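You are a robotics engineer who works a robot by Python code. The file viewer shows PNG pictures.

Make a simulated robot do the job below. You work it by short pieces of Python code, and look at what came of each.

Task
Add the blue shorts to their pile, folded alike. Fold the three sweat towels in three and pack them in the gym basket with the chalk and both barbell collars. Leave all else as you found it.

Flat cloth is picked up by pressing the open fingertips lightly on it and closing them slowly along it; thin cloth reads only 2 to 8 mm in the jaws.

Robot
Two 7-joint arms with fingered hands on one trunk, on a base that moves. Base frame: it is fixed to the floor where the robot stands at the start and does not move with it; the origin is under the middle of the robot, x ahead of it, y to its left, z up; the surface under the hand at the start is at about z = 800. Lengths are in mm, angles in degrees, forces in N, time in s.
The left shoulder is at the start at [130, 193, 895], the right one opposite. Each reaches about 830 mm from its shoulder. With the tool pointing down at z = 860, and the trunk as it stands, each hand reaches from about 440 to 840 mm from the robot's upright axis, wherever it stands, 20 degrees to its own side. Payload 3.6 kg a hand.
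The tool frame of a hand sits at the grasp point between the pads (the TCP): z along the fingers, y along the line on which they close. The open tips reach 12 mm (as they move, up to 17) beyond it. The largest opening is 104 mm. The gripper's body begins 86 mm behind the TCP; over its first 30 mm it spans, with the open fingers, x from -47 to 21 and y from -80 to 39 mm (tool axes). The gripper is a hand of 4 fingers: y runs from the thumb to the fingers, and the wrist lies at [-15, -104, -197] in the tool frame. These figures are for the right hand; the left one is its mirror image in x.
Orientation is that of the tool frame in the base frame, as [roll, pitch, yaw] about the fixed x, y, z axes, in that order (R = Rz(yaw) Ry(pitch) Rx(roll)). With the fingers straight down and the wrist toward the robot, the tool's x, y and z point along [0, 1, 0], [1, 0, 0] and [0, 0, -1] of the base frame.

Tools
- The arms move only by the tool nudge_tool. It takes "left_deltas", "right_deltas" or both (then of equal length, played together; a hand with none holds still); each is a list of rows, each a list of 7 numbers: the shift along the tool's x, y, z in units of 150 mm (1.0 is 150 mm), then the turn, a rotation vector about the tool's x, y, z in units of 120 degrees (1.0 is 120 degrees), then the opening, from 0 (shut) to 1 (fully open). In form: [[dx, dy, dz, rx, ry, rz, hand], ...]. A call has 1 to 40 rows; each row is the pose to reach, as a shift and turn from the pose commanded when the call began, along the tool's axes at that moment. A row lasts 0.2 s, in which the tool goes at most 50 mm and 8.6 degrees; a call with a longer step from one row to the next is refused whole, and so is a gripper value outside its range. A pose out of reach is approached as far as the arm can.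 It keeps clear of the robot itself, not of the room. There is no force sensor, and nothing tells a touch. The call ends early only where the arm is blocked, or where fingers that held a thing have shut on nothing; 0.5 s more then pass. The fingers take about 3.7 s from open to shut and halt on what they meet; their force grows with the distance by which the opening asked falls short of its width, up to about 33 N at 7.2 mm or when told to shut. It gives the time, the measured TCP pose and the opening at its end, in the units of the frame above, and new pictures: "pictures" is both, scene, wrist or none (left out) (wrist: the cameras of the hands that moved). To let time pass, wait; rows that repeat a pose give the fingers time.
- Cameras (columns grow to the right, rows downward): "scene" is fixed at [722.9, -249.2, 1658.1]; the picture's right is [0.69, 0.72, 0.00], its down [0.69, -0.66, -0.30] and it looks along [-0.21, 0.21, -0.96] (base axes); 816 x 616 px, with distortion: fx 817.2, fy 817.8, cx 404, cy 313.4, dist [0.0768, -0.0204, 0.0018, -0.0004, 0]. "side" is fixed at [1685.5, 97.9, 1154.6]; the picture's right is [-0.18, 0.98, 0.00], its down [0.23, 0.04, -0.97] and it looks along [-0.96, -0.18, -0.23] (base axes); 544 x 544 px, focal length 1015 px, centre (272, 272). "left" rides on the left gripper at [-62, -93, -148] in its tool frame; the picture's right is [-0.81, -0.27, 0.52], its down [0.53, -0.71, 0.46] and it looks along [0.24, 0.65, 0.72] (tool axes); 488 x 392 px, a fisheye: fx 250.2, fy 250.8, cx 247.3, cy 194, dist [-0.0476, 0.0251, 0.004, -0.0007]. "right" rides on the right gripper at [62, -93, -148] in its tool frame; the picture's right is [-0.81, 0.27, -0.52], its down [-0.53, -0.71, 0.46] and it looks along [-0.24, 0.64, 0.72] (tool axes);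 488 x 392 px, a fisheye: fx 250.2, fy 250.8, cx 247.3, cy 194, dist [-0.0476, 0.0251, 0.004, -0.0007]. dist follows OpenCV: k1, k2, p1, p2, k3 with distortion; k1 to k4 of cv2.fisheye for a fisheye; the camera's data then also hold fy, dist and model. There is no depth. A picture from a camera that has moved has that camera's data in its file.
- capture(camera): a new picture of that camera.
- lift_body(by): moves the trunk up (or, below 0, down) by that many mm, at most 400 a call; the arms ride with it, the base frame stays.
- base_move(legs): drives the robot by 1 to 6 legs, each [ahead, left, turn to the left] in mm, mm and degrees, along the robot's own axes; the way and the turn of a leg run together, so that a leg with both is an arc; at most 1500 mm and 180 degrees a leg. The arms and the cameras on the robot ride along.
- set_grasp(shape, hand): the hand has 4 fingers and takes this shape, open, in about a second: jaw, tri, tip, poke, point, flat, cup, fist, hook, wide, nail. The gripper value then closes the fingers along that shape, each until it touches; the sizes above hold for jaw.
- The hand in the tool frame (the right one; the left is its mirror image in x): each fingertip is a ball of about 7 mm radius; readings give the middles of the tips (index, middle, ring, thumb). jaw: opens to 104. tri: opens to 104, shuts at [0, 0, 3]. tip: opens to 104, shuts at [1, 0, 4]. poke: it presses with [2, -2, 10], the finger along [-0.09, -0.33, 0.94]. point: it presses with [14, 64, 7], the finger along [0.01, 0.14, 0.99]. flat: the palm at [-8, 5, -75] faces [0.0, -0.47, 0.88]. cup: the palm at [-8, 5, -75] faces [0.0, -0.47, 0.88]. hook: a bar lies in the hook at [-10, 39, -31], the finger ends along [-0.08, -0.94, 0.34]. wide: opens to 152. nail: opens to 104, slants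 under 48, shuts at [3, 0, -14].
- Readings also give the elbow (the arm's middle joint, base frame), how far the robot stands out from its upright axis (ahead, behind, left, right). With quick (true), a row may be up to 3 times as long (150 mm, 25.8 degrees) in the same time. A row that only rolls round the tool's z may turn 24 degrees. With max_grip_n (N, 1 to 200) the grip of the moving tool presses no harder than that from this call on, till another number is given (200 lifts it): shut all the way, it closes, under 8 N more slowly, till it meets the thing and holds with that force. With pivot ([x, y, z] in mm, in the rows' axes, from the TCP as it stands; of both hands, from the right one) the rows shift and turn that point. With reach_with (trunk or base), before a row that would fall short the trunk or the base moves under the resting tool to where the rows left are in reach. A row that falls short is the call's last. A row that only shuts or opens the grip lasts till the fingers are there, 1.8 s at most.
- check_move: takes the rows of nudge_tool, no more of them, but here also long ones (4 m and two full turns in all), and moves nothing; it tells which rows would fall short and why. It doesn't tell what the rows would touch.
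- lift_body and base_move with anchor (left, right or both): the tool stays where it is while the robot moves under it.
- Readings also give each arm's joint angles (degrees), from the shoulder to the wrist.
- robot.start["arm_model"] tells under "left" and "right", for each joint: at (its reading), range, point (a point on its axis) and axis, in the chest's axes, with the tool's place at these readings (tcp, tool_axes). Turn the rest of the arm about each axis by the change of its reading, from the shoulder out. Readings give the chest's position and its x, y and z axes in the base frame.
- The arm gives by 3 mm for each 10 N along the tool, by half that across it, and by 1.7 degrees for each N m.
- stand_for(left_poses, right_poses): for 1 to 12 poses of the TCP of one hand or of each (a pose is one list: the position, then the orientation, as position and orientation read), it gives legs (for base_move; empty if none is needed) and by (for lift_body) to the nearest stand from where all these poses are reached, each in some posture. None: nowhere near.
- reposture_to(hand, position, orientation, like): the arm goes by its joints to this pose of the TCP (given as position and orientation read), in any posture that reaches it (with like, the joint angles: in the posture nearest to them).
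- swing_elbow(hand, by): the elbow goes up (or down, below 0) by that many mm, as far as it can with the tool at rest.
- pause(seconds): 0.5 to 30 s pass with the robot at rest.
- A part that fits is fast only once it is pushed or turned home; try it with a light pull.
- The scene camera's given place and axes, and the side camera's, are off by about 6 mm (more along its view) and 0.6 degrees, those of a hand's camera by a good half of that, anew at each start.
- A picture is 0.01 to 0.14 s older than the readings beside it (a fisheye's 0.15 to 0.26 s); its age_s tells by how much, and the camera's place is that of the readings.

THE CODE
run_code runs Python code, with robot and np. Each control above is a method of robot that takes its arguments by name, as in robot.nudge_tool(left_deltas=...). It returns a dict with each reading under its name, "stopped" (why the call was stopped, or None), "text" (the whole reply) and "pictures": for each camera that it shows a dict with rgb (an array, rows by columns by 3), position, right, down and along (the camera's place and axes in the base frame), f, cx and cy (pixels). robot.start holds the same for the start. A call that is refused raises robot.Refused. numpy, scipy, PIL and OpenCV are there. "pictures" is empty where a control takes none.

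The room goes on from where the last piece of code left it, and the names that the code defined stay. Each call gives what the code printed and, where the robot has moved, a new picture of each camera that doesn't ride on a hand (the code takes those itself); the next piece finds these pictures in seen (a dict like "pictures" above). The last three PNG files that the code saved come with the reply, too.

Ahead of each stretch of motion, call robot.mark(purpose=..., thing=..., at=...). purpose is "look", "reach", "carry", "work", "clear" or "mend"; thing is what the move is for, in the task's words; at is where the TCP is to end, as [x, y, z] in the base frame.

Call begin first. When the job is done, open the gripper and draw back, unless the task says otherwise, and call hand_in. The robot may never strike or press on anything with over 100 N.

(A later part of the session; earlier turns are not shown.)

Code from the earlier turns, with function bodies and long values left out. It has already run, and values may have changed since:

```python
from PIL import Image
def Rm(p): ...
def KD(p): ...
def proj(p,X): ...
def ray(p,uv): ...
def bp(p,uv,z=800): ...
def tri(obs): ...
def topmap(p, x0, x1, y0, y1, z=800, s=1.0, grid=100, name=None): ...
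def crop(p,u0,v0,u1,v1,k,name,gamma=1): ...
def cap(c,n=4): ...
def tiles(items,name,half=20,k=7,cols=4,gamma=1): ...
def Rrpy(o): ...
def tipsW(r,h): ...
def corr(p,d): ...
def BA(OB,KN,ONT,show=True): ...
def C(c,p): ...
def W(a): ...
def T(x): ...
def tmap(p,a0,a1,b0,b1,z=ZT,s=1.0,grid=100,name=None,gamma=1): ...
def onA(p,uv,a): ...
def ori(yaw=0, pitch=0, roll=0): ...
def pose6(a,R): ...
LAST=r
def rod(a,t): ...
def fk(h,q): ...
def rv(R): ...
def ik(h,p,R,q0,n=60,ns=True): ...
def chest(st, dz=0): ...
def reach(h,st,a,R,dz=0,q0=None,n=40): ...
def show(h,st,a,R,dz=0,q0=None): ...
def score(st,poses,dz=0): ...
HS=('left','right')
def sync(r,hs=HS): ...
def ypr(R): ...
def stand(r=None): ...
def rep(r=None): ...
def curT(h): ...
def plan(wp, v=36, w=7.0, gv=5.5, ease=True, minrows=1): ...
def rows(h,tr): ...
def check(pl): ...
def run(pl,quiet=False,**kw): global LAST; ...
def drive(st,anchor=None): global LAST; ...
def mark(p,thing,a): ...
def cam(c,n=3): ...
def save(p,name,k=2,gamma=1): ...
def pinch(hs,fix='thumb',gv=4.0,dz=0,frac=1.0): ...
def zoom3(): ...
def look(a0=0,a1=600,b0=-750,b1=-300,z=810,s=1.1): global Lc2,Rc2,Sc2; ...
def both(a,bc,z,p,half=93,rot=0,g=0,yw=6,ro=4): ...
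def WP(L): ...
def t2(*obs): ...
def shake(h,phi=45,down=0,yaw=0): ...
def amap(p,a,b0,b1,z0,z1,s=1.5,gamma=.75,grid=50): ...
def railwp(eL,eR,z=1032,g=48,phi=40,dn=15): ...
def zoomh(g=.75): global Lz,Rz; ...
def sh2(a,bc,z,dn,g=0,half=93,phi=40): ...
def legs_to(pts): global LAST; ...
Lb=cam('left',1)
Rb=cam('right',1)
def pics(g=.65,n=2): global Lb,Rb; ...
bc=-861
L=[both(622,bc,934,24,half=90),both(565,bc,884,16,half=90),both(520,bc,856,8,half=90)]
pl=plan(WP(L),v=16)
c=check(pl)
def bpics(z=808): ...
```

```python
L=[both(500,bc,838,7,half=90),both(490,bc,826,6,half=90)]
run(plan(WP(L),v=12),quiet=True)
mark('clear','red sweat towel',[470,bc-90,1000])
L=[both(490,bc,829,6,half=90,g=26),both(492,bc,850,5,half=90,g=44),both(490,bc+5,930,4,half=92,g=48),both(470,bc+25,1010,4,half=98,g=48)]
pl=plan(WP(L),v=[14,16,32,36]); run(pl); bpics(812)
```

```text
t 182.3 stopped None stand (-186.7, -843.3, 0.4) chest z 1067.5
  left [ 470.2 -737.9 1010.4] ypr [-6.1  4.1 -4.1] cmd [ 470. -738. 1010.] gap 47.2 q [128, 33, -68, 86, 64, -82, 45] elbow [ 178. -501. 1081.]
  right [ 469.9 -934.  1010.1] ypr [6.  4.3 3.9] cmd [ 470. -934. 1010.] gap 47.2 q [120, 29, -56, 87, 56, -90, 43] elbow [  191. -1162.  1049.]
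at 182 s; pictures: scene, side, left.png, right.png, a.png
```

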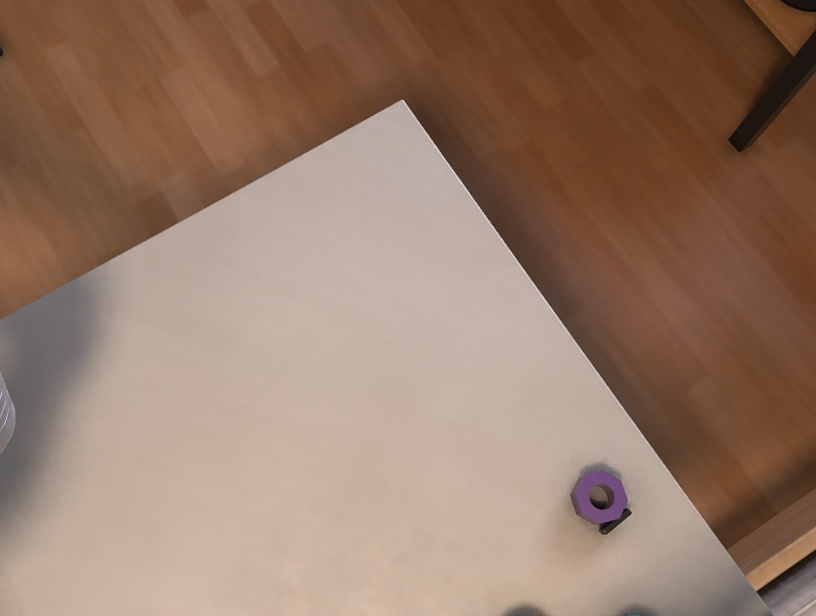

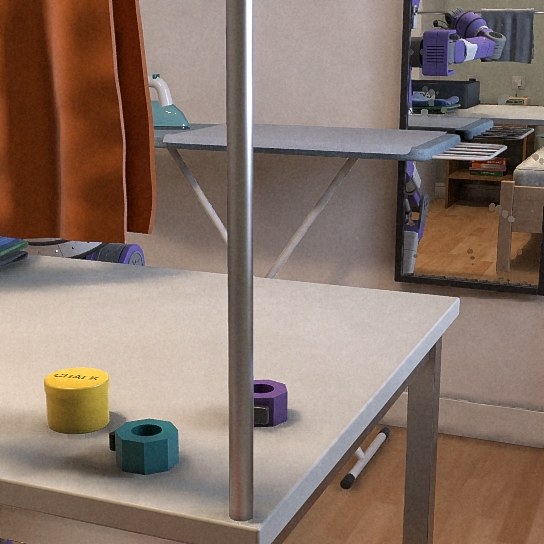

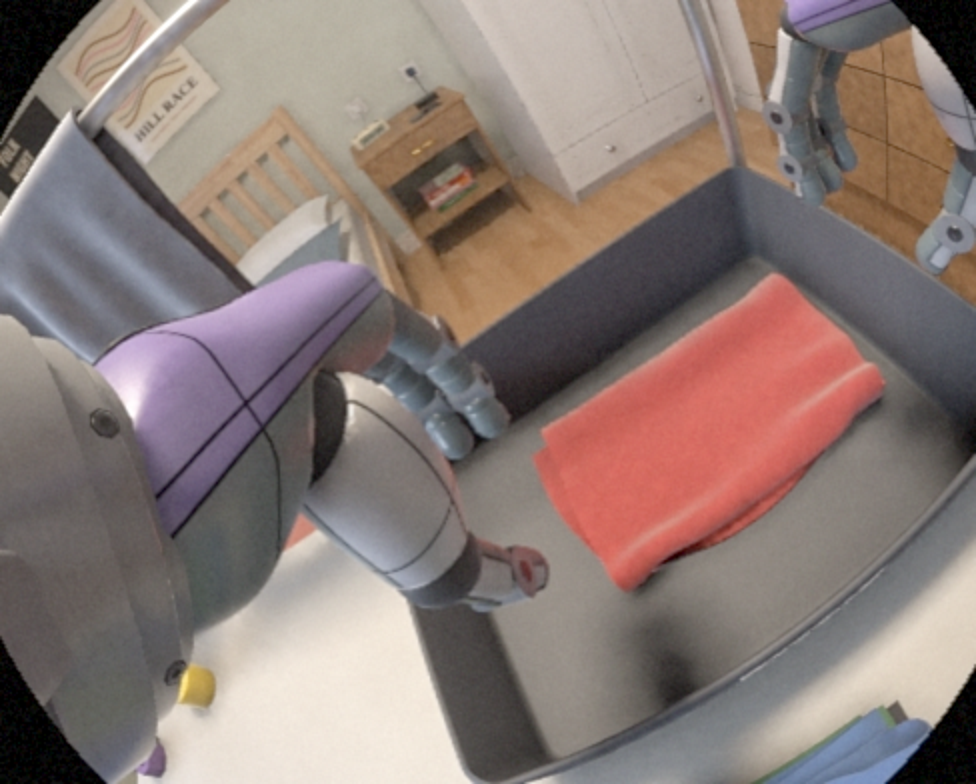

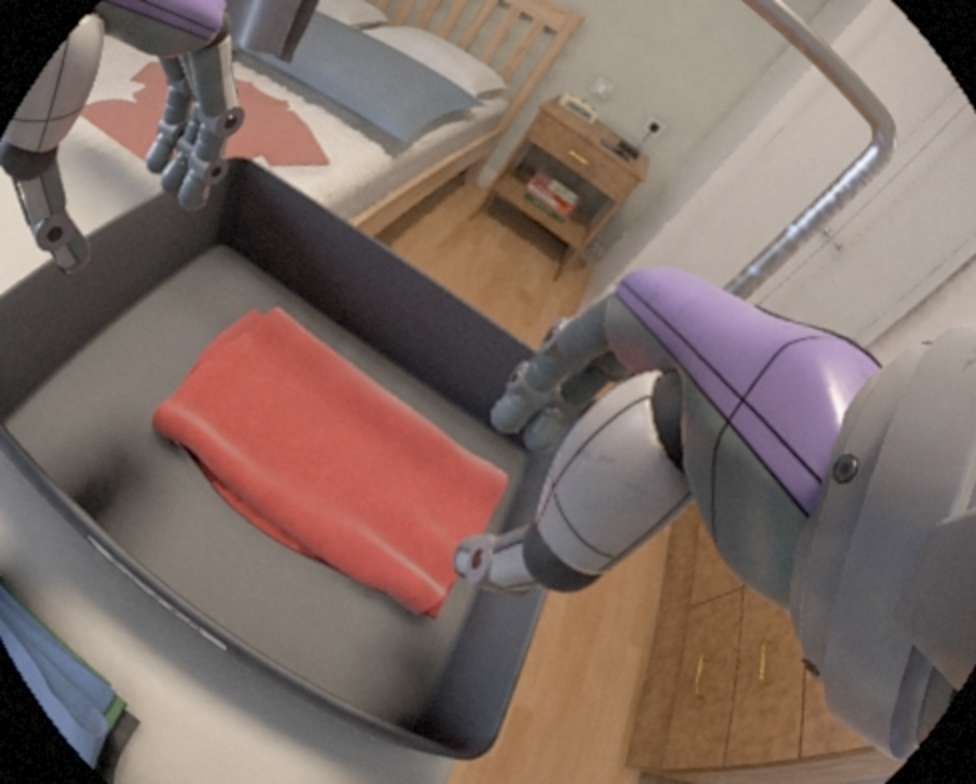

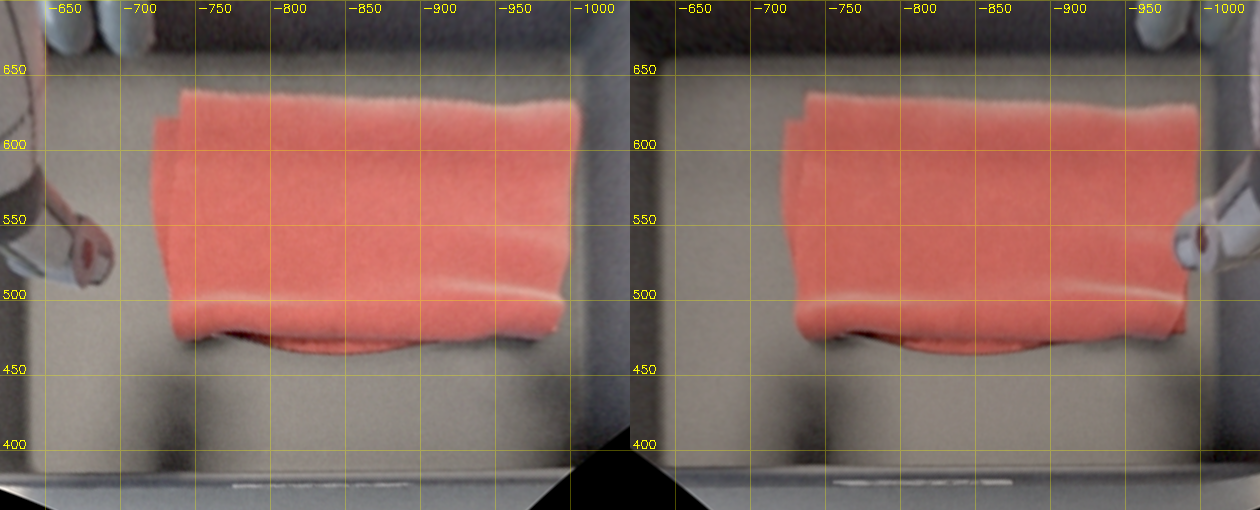

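```python
La,Ra=Lb,Rb
mark('reach','grey-blue sweat towel',[685,-605,1032])
drive((-205,-525,0))
Lp=cam('left',3);Rp=cam('right',3)
wp={'left':[([560,-345,1050],shake('left',40,15),48)],'right':[([560,-705,1050],shake('right',40,15),48)]}
pl=plan(wp,v=38,w=7.5); c=check(pl)
if 'every row' in c['text']:
    run(pl); pics(.7,4)
    Image.fromarray(np.vstack([np.hstack([amap(p,690,-740,-300,960,1260) for p in pp]) for pp in((Lb,Rb),(Lp,Rp))])).save('a.png')
```

```text
t 185.6 stopped None stand (-202.3, -530.5, 0.3) chest z 1067.5
  left [ 453.1 -430.8 1009.7] ypr [-6.6  4.1 -4.1] cmd [ 453.1 -430.8 1009.7] gap 47.2 q [128, 32, -68, 86, 64, -82, 45] elbow [ 162. -192. 1081.]
  right [ 451.1 -626.7 1010.2] ypr [5.5 4.3 3.9] cmd [ 451.1 -626.7 1010.2] gap 47.2 q [120, 29, -56, 87, 56, -90, 43] elbow [ 171. -853. 1050.]
rows 15 every row is in reach
left fingertips at the last pose, as now bent (base frame): [[853.0, -331.0, 1050.0], [848.0, -330.0, 1034.0], [842.0, -326.0, 1018.0], [802.0, -369.0, 1055.0]]
right fingertips at the last pose, as now bent (base frame): [[770.0, -725.0, 1050.0], [765.0, -724.0, 1034.0], [758.0, -725.0, 1018.0], [739.0, -670.0, 1055.0]]
t 189.0 stopped None stand (-202.3, -530.3, 0.3) chest z 1067.3
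  left [ 559.5 -345.  1050.3] ypr [ 90.5 -40.6 -75. ] cmd [ 560. -345. 1050.] gap 47.2 q [100, 39, -44, 91, 25, -55, 130] elbow [ 125. -156.  967.]
  right [ 559.9 -705.1 1049.9] ypr [-90.5 -40.4  74.8] cmd [ 560. -705. 1050.] gap 47.2 q [93, 30, -29, 91, 20, -60, 118] elbow [ 134. -864.  928.]
at 189 s; pictures: scene, side, left.png, right.png, a.png
```

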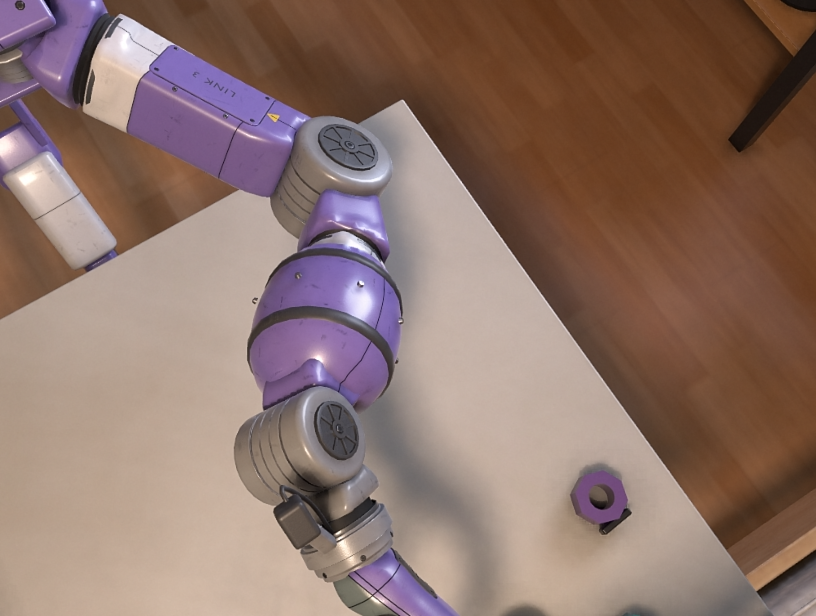

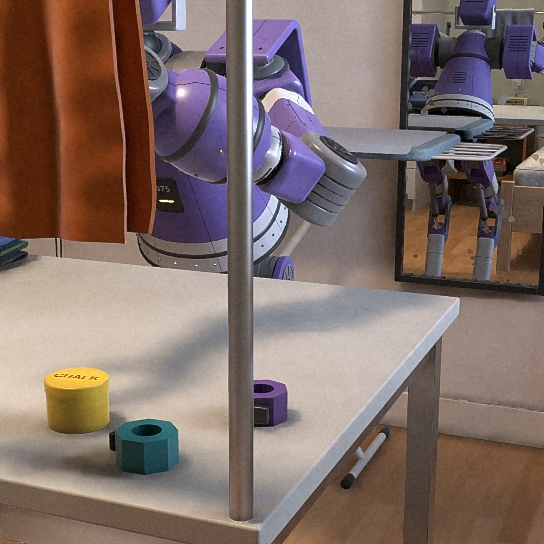

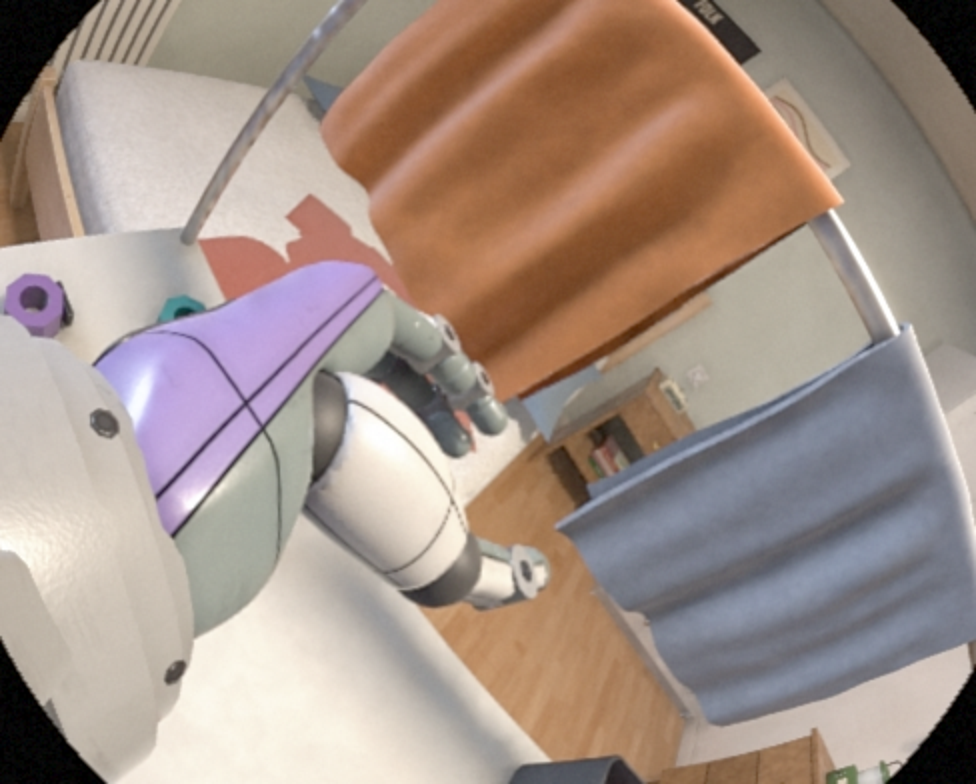

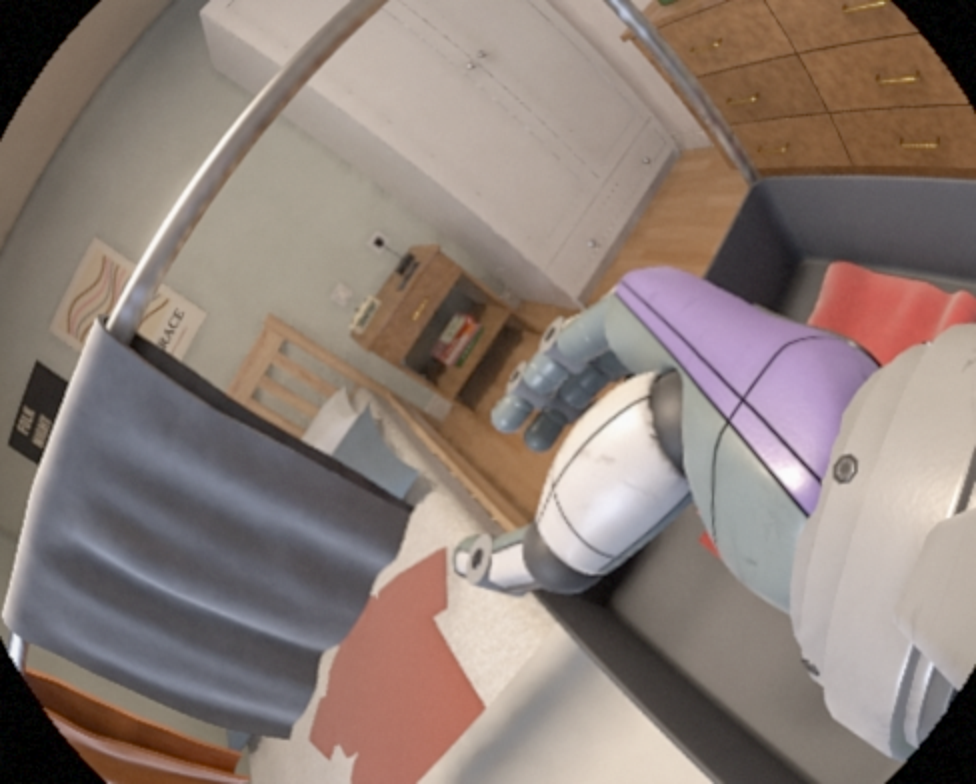

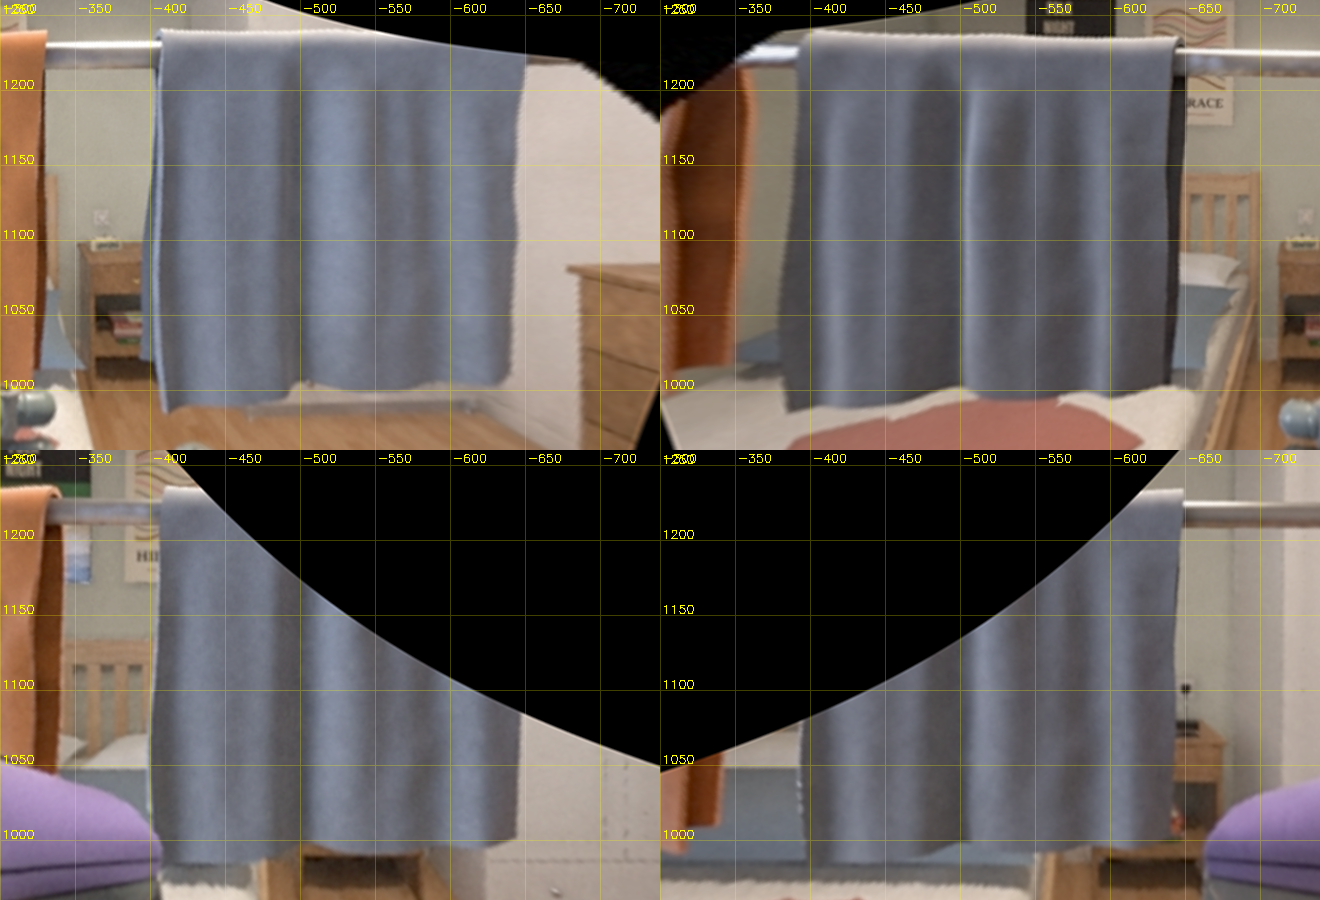

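```python
print([T(p['position']).tolist() for p in(La,Ra,Lb,Rb,Lp,Rp)])
Image.fromarray(np.vstack([np.hstack([amap(p,700,-700,-560,970,1110,s=3.2,gamma=.55,grid=20) for p in pp]) for pp in((La,Ra,Rb),(Lb,Lp,Rp))])).save('a.png')
```

```text
[[365.8, -780.8, 1150.6], [359.3, -890.5, 1153.9], [415.2, -320.0, 1155.7], [409.3, -726.1, 1157.5], [348.3, -473.1, 1150.1], [341.1, -582.4, 1154.1]]
at 189 s; pictures: a.png
```

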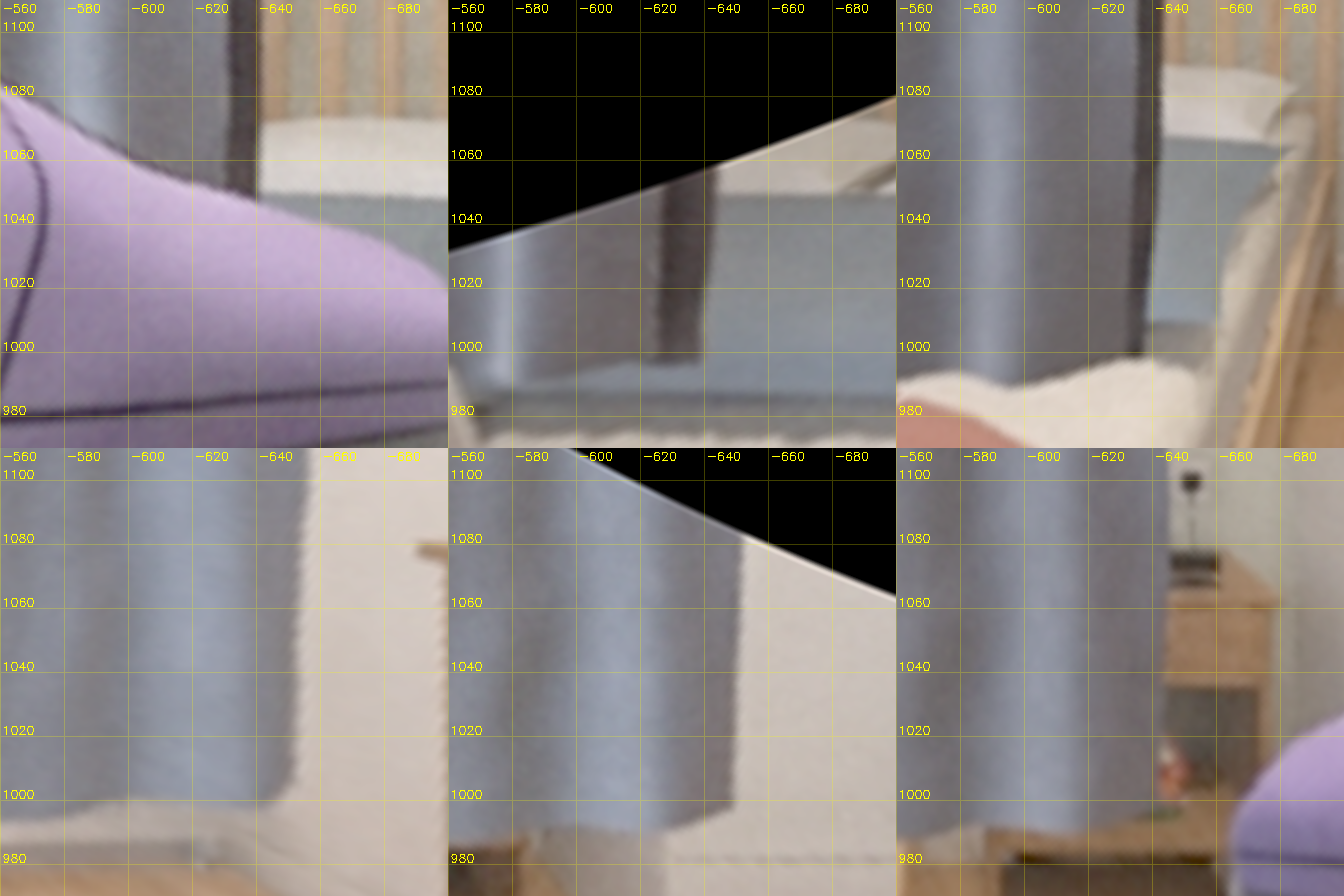

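```python
pl=plan(railwp((675,-399),(678,-640),z=1028),v=[30,16,11]); c=check(pl)
if 'every row' in c['text']:
    run(pl); zoomh(.6)
    for h in HS: print(T(tipsW(LAST,h)).tolist())
```

```text
rows 10 every row is in reach
left fingertips at the last pose, as now bent (base frame): [[942.0, -439.0, 1028.0], [938.0, -438.0, 1012.0], [931.0, -434.0, 996.0], [892.0, -477.0, 1033.0]]
right fingertips at the last pose, as now bent (base frame): [[900.0, -652.0, 1028.0], [896.0, -651.0, 1012.0], [888.0, -652.0, 996.0], [870.0, -597.0, 1033.0]]
t 191.5 stopped None stand (-202.3, -530.3, 0.3) chest z 1067.9
  left [ 669.8 -432.5 1028.6] ypr [ 90.  -40.1 -75. ] cmd [ 670. -432. 1028.] gap 47.2 q [111, 12, -48, 48, 18, -38, 125] elbow [ 191. -291. 1003.]
  right [ 672.6 -607.3 1028.2] ypr [-90.4 -40.1  74.8] cmd [ 673. -607. 1028.] gap 47.2 q [108, 5, -34, 45, 9, -40, 117] elbow [ 192. -734.  991.]
[[693.5, -411.4, 1028.3], [689.0, -411.1, 1011.7], [682.1, -409.2, 996.8], [651.9, -459.2, 1033.8]]
[[696.2, -629.0, 1028.0], [691.7, -629.2, 1012.0], [684.2, -630.6, 995.5], [655.0, -580.2, 1032.9]]
at 194 s; pictures: scene, side, left.png, right.png
```

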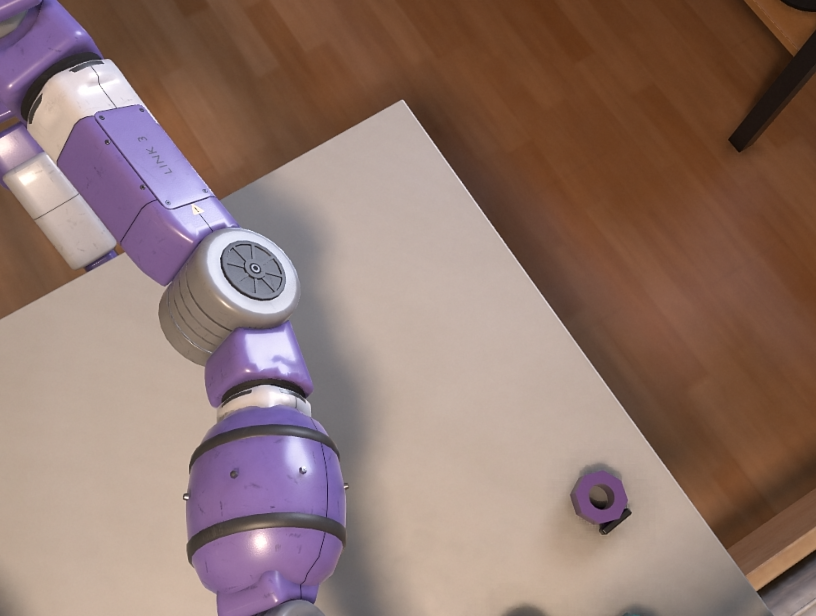

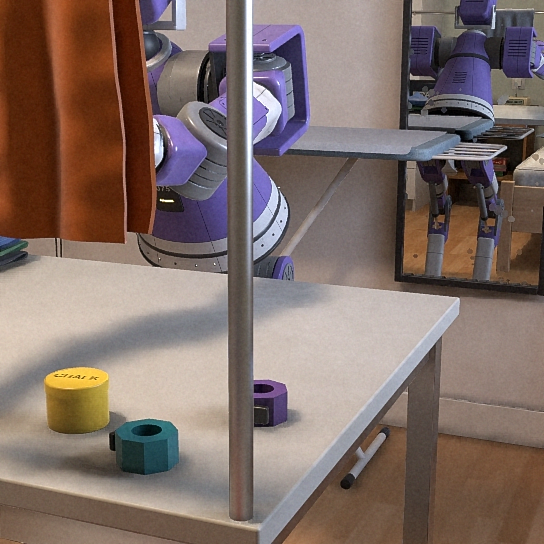

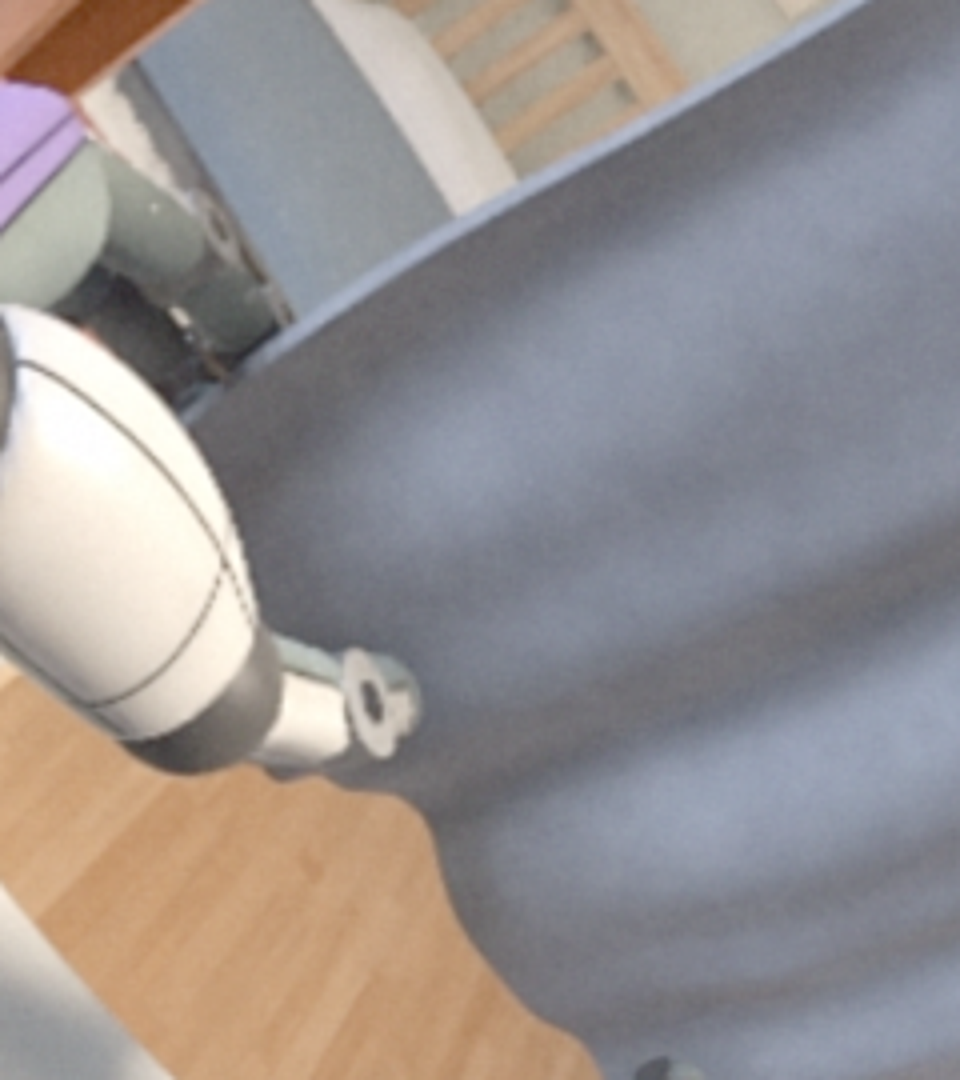

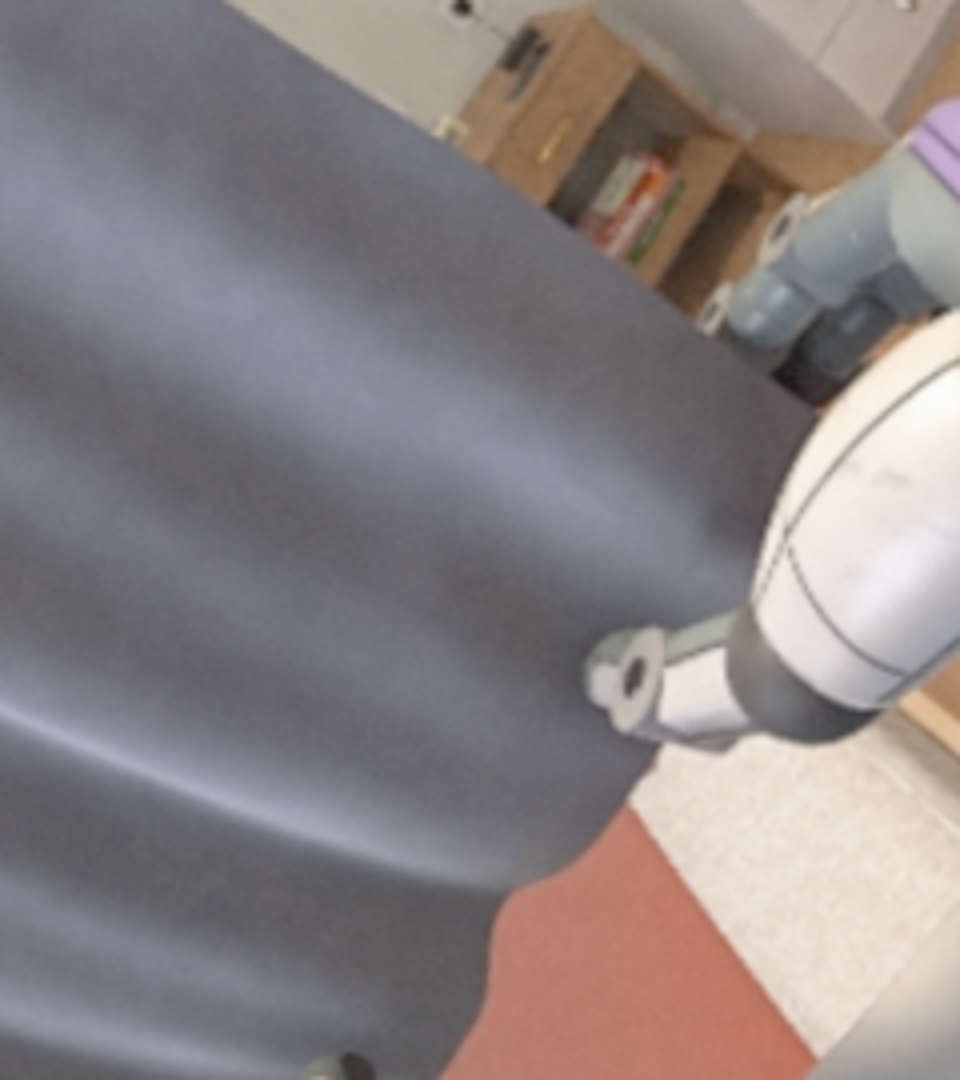

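```python
mark('carry','grey-blue sweat towel',[35,-560,865])
pinch(HS,fix=None,gv=5.5)
bc=-520
run(plan(WP([sh2(600,bc,1052,15,half=90)]),v=20))
pics(.6,3)
```

```text
t 196.9 stopped None stand (-202.3, -530.3, 0.3) chest z 1067.9
  left [ 669.7 -432.  1028.3] ypr [ 90.  -40.1 -75. ] cmd [ 670. -432. 1028.] gap 4.0 q [111, 12, -48, 48, 18, -38, 125] elbow [ 190. -290. 1002.]
  right [ 672.6 -607.3 1028.2] ypr [-90.4 -40.1  74.8] cmd [ 673. -607. 1028.] gap 7.4 q [108, 5, -34, 45, 9, -40, 117] elbow [ 192. -734.  991.]
t 198.9 stopped None stand (-202.3, -530.3, 0.3) chest z 1067.4
  left [ 599.7 -429.9 1051.9] ypr [ 90.1 -40.1 -75. ] cmd [ 600. -430. 1052.] gap 1.8 q [105, 23, -47, 78, 17, -56, 132] elbow [ 169. -233.  974.]
  right [ 599.5 -609.9 1051.6] ypr [-90.1 -39.9  74.8] cmd [ 600. -610. 1052.] gap 5.9 q [99, 14, -34, 77, 9, -59, 121] elbow [ 172. -781.  943.]
at 202 s; pictures: scene, side, left.png, right.png
```

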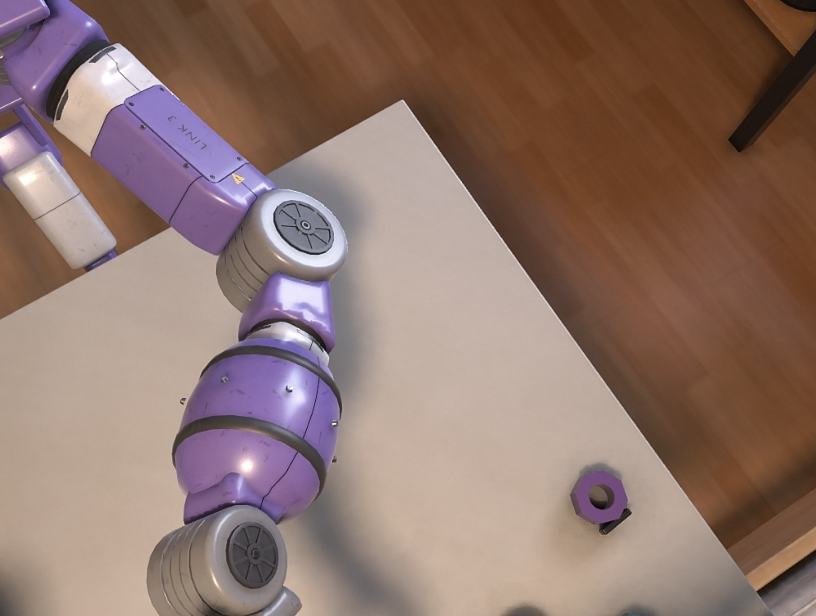

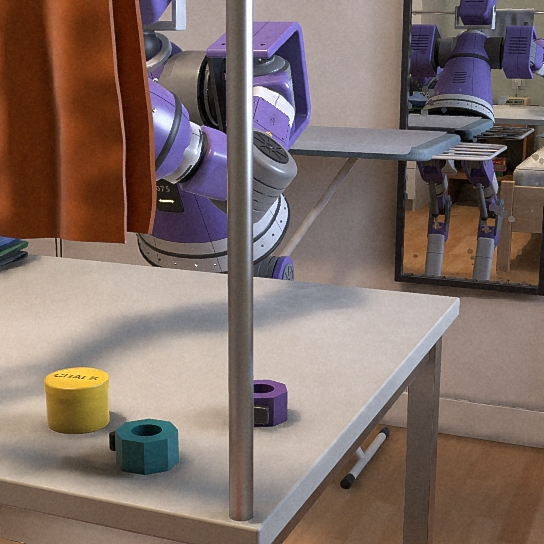

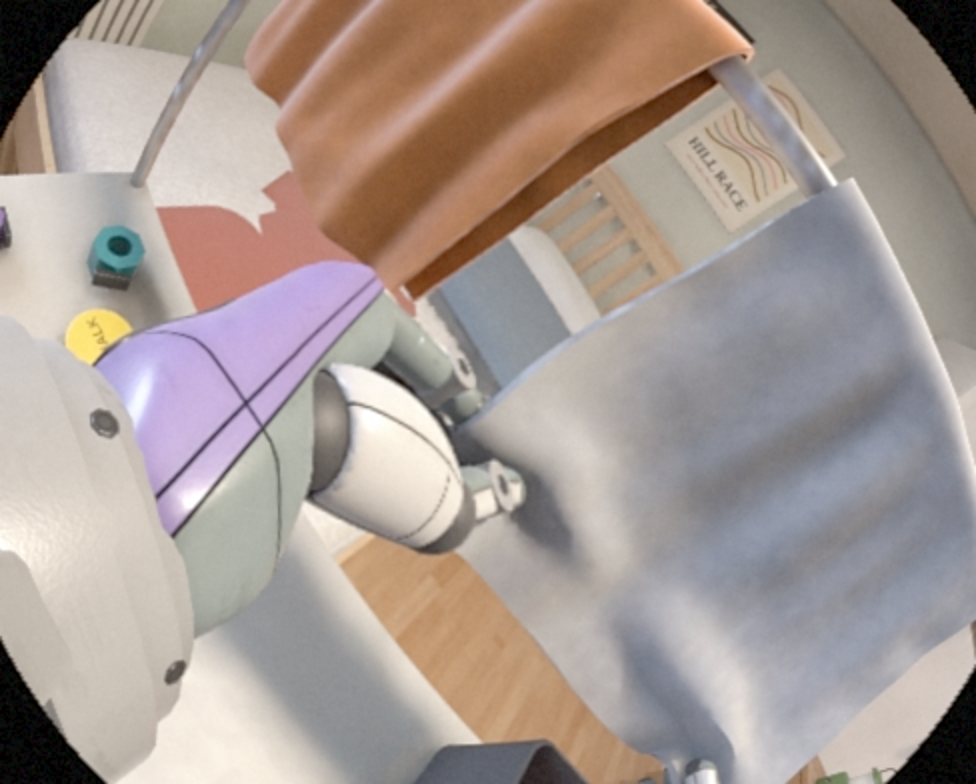

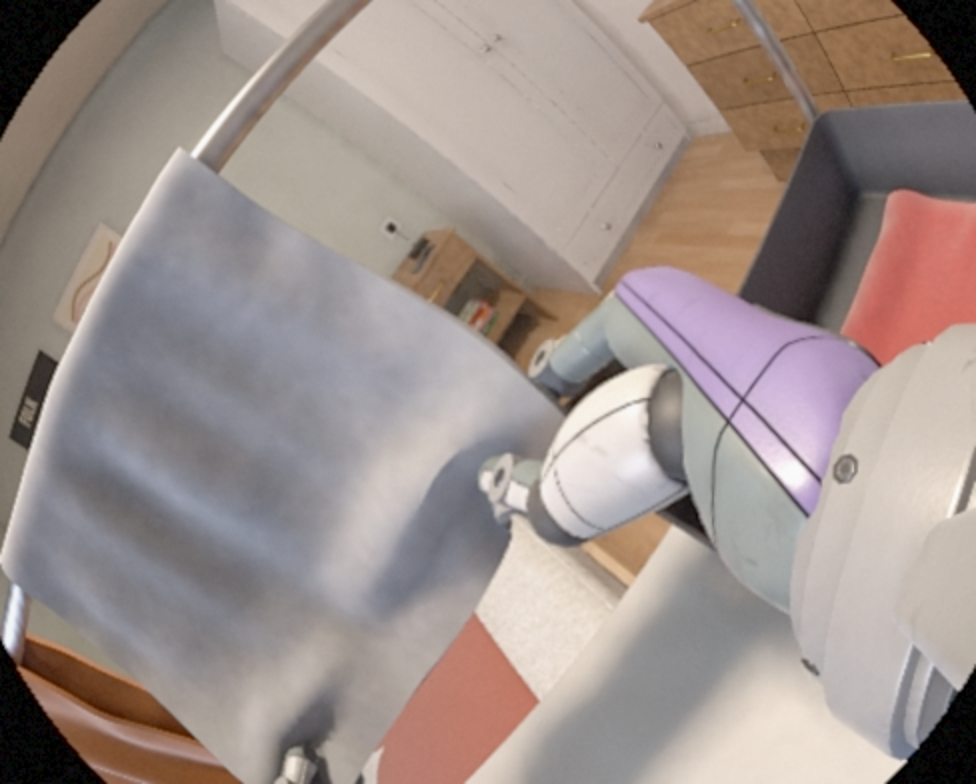

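```python
L=[sh2(540,bc,1125,15,half=91),sh2(512,bc,1220,15,half=91),sh2(530,bc,1305,15,half=91)]
pl=plan(WP(L),v=32); c=check(pl)
if 'every row' in c['text']:
    run(pl); pics(.7,2)
```

```text
rows 11 every row is in reach
left fingertips at the last pose, as now bent (base frame): [[790.0, -421.0, 1310.0], [783.0, -421.0, 1294.0], [775.0, -420.0, 1277.0], [779.0, -425.0, 1307.0]]
right fingertips at the last pose, as now bent (base frame): [[752.0, -612.0, 1308.0], [743.0, -607.0, 1292.0], [736.0, -604.0, 1278.0], [741.0, -602.0, 1308.0]]
t 205.0 stopped None stand (-202.3, -530.3, 0.3) chest z 1067.8
  left [ 529.4 -429.  1305.4] ypr [ 89.7 -39.9 -74.9] cmd [ 530. -429. 1305.] gap 1.8 q [134, 19, -41, 71, 32, -79, 119] elbow [ 180. -255. 1125.]
  right [ 529.6 -610.5 1305.7] ypr [-89.6 -39.7  74.7] cmd [ 530. -611. 1305.] gap 5.9 q [130, 10, -29, 70, 21, -83, 113] elbow [ 193. -761. 1108.]
at 206 s; pictures: scene, side, left.png, right.png
```

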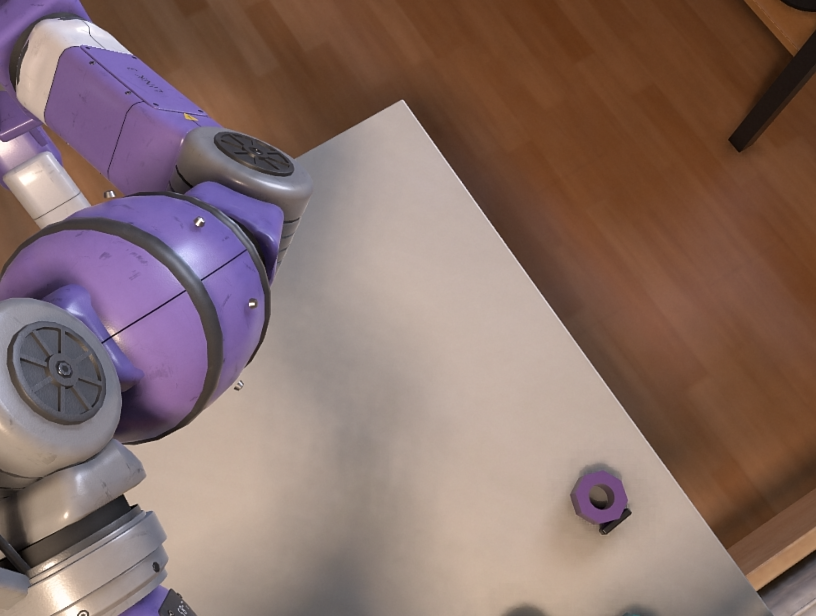

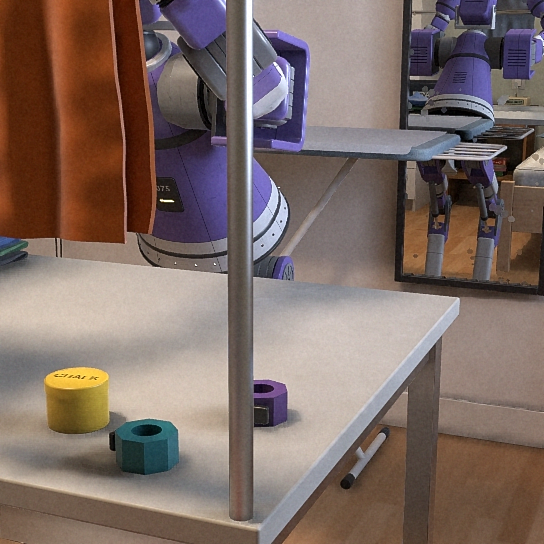

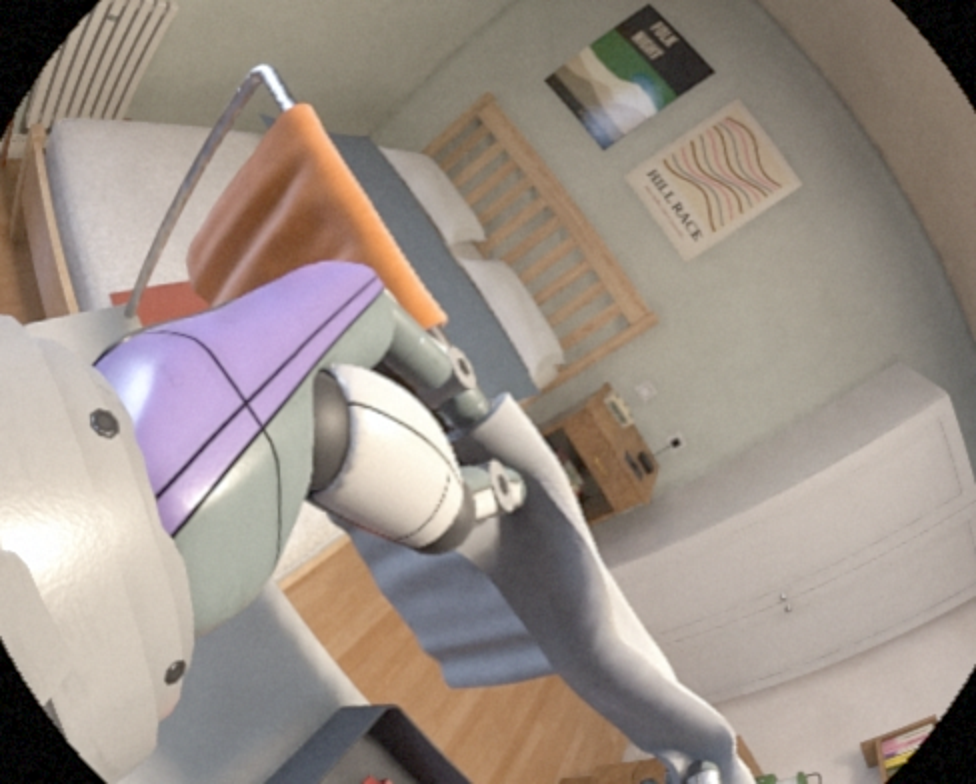

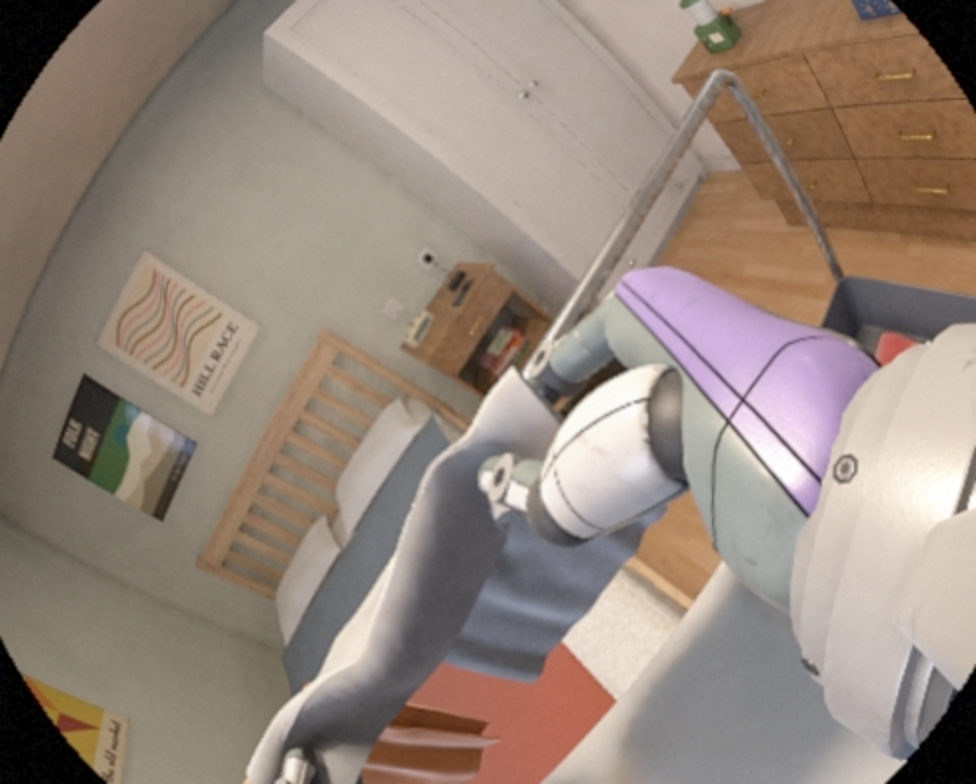

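```python
run(plan(WP([sh2(500,-505,1385,15,half=92)]),v=30),quiet=True)
legs_to([(-378,-497)])
pics(.7,1)
```

```text
t 209.7 stopped None stand (-377.3, -501.3, -0.3) chest z 1067.0
  left [ 323.1 -380.5 1385.3] ypr [ 89.9 -40.1 -75. ] cmd [ 323.1 -380.5 1385.3] gap 1.8 q [146, 16, -40, 61, 36, -82, 113] elbow [ -15. -234. 1185.]
  right [ 322.8 -563.9 1384.9] ypr [-90.3 -40.1  74.8] cmd [ 322.8 -563.9 1384.9] gap 5.9 q [143, 5, -28, 59, 21, -86, 110] elbow [  -2. -702. 1176.]
at 211 s; pictures: scene, side, left.png, right.png
```

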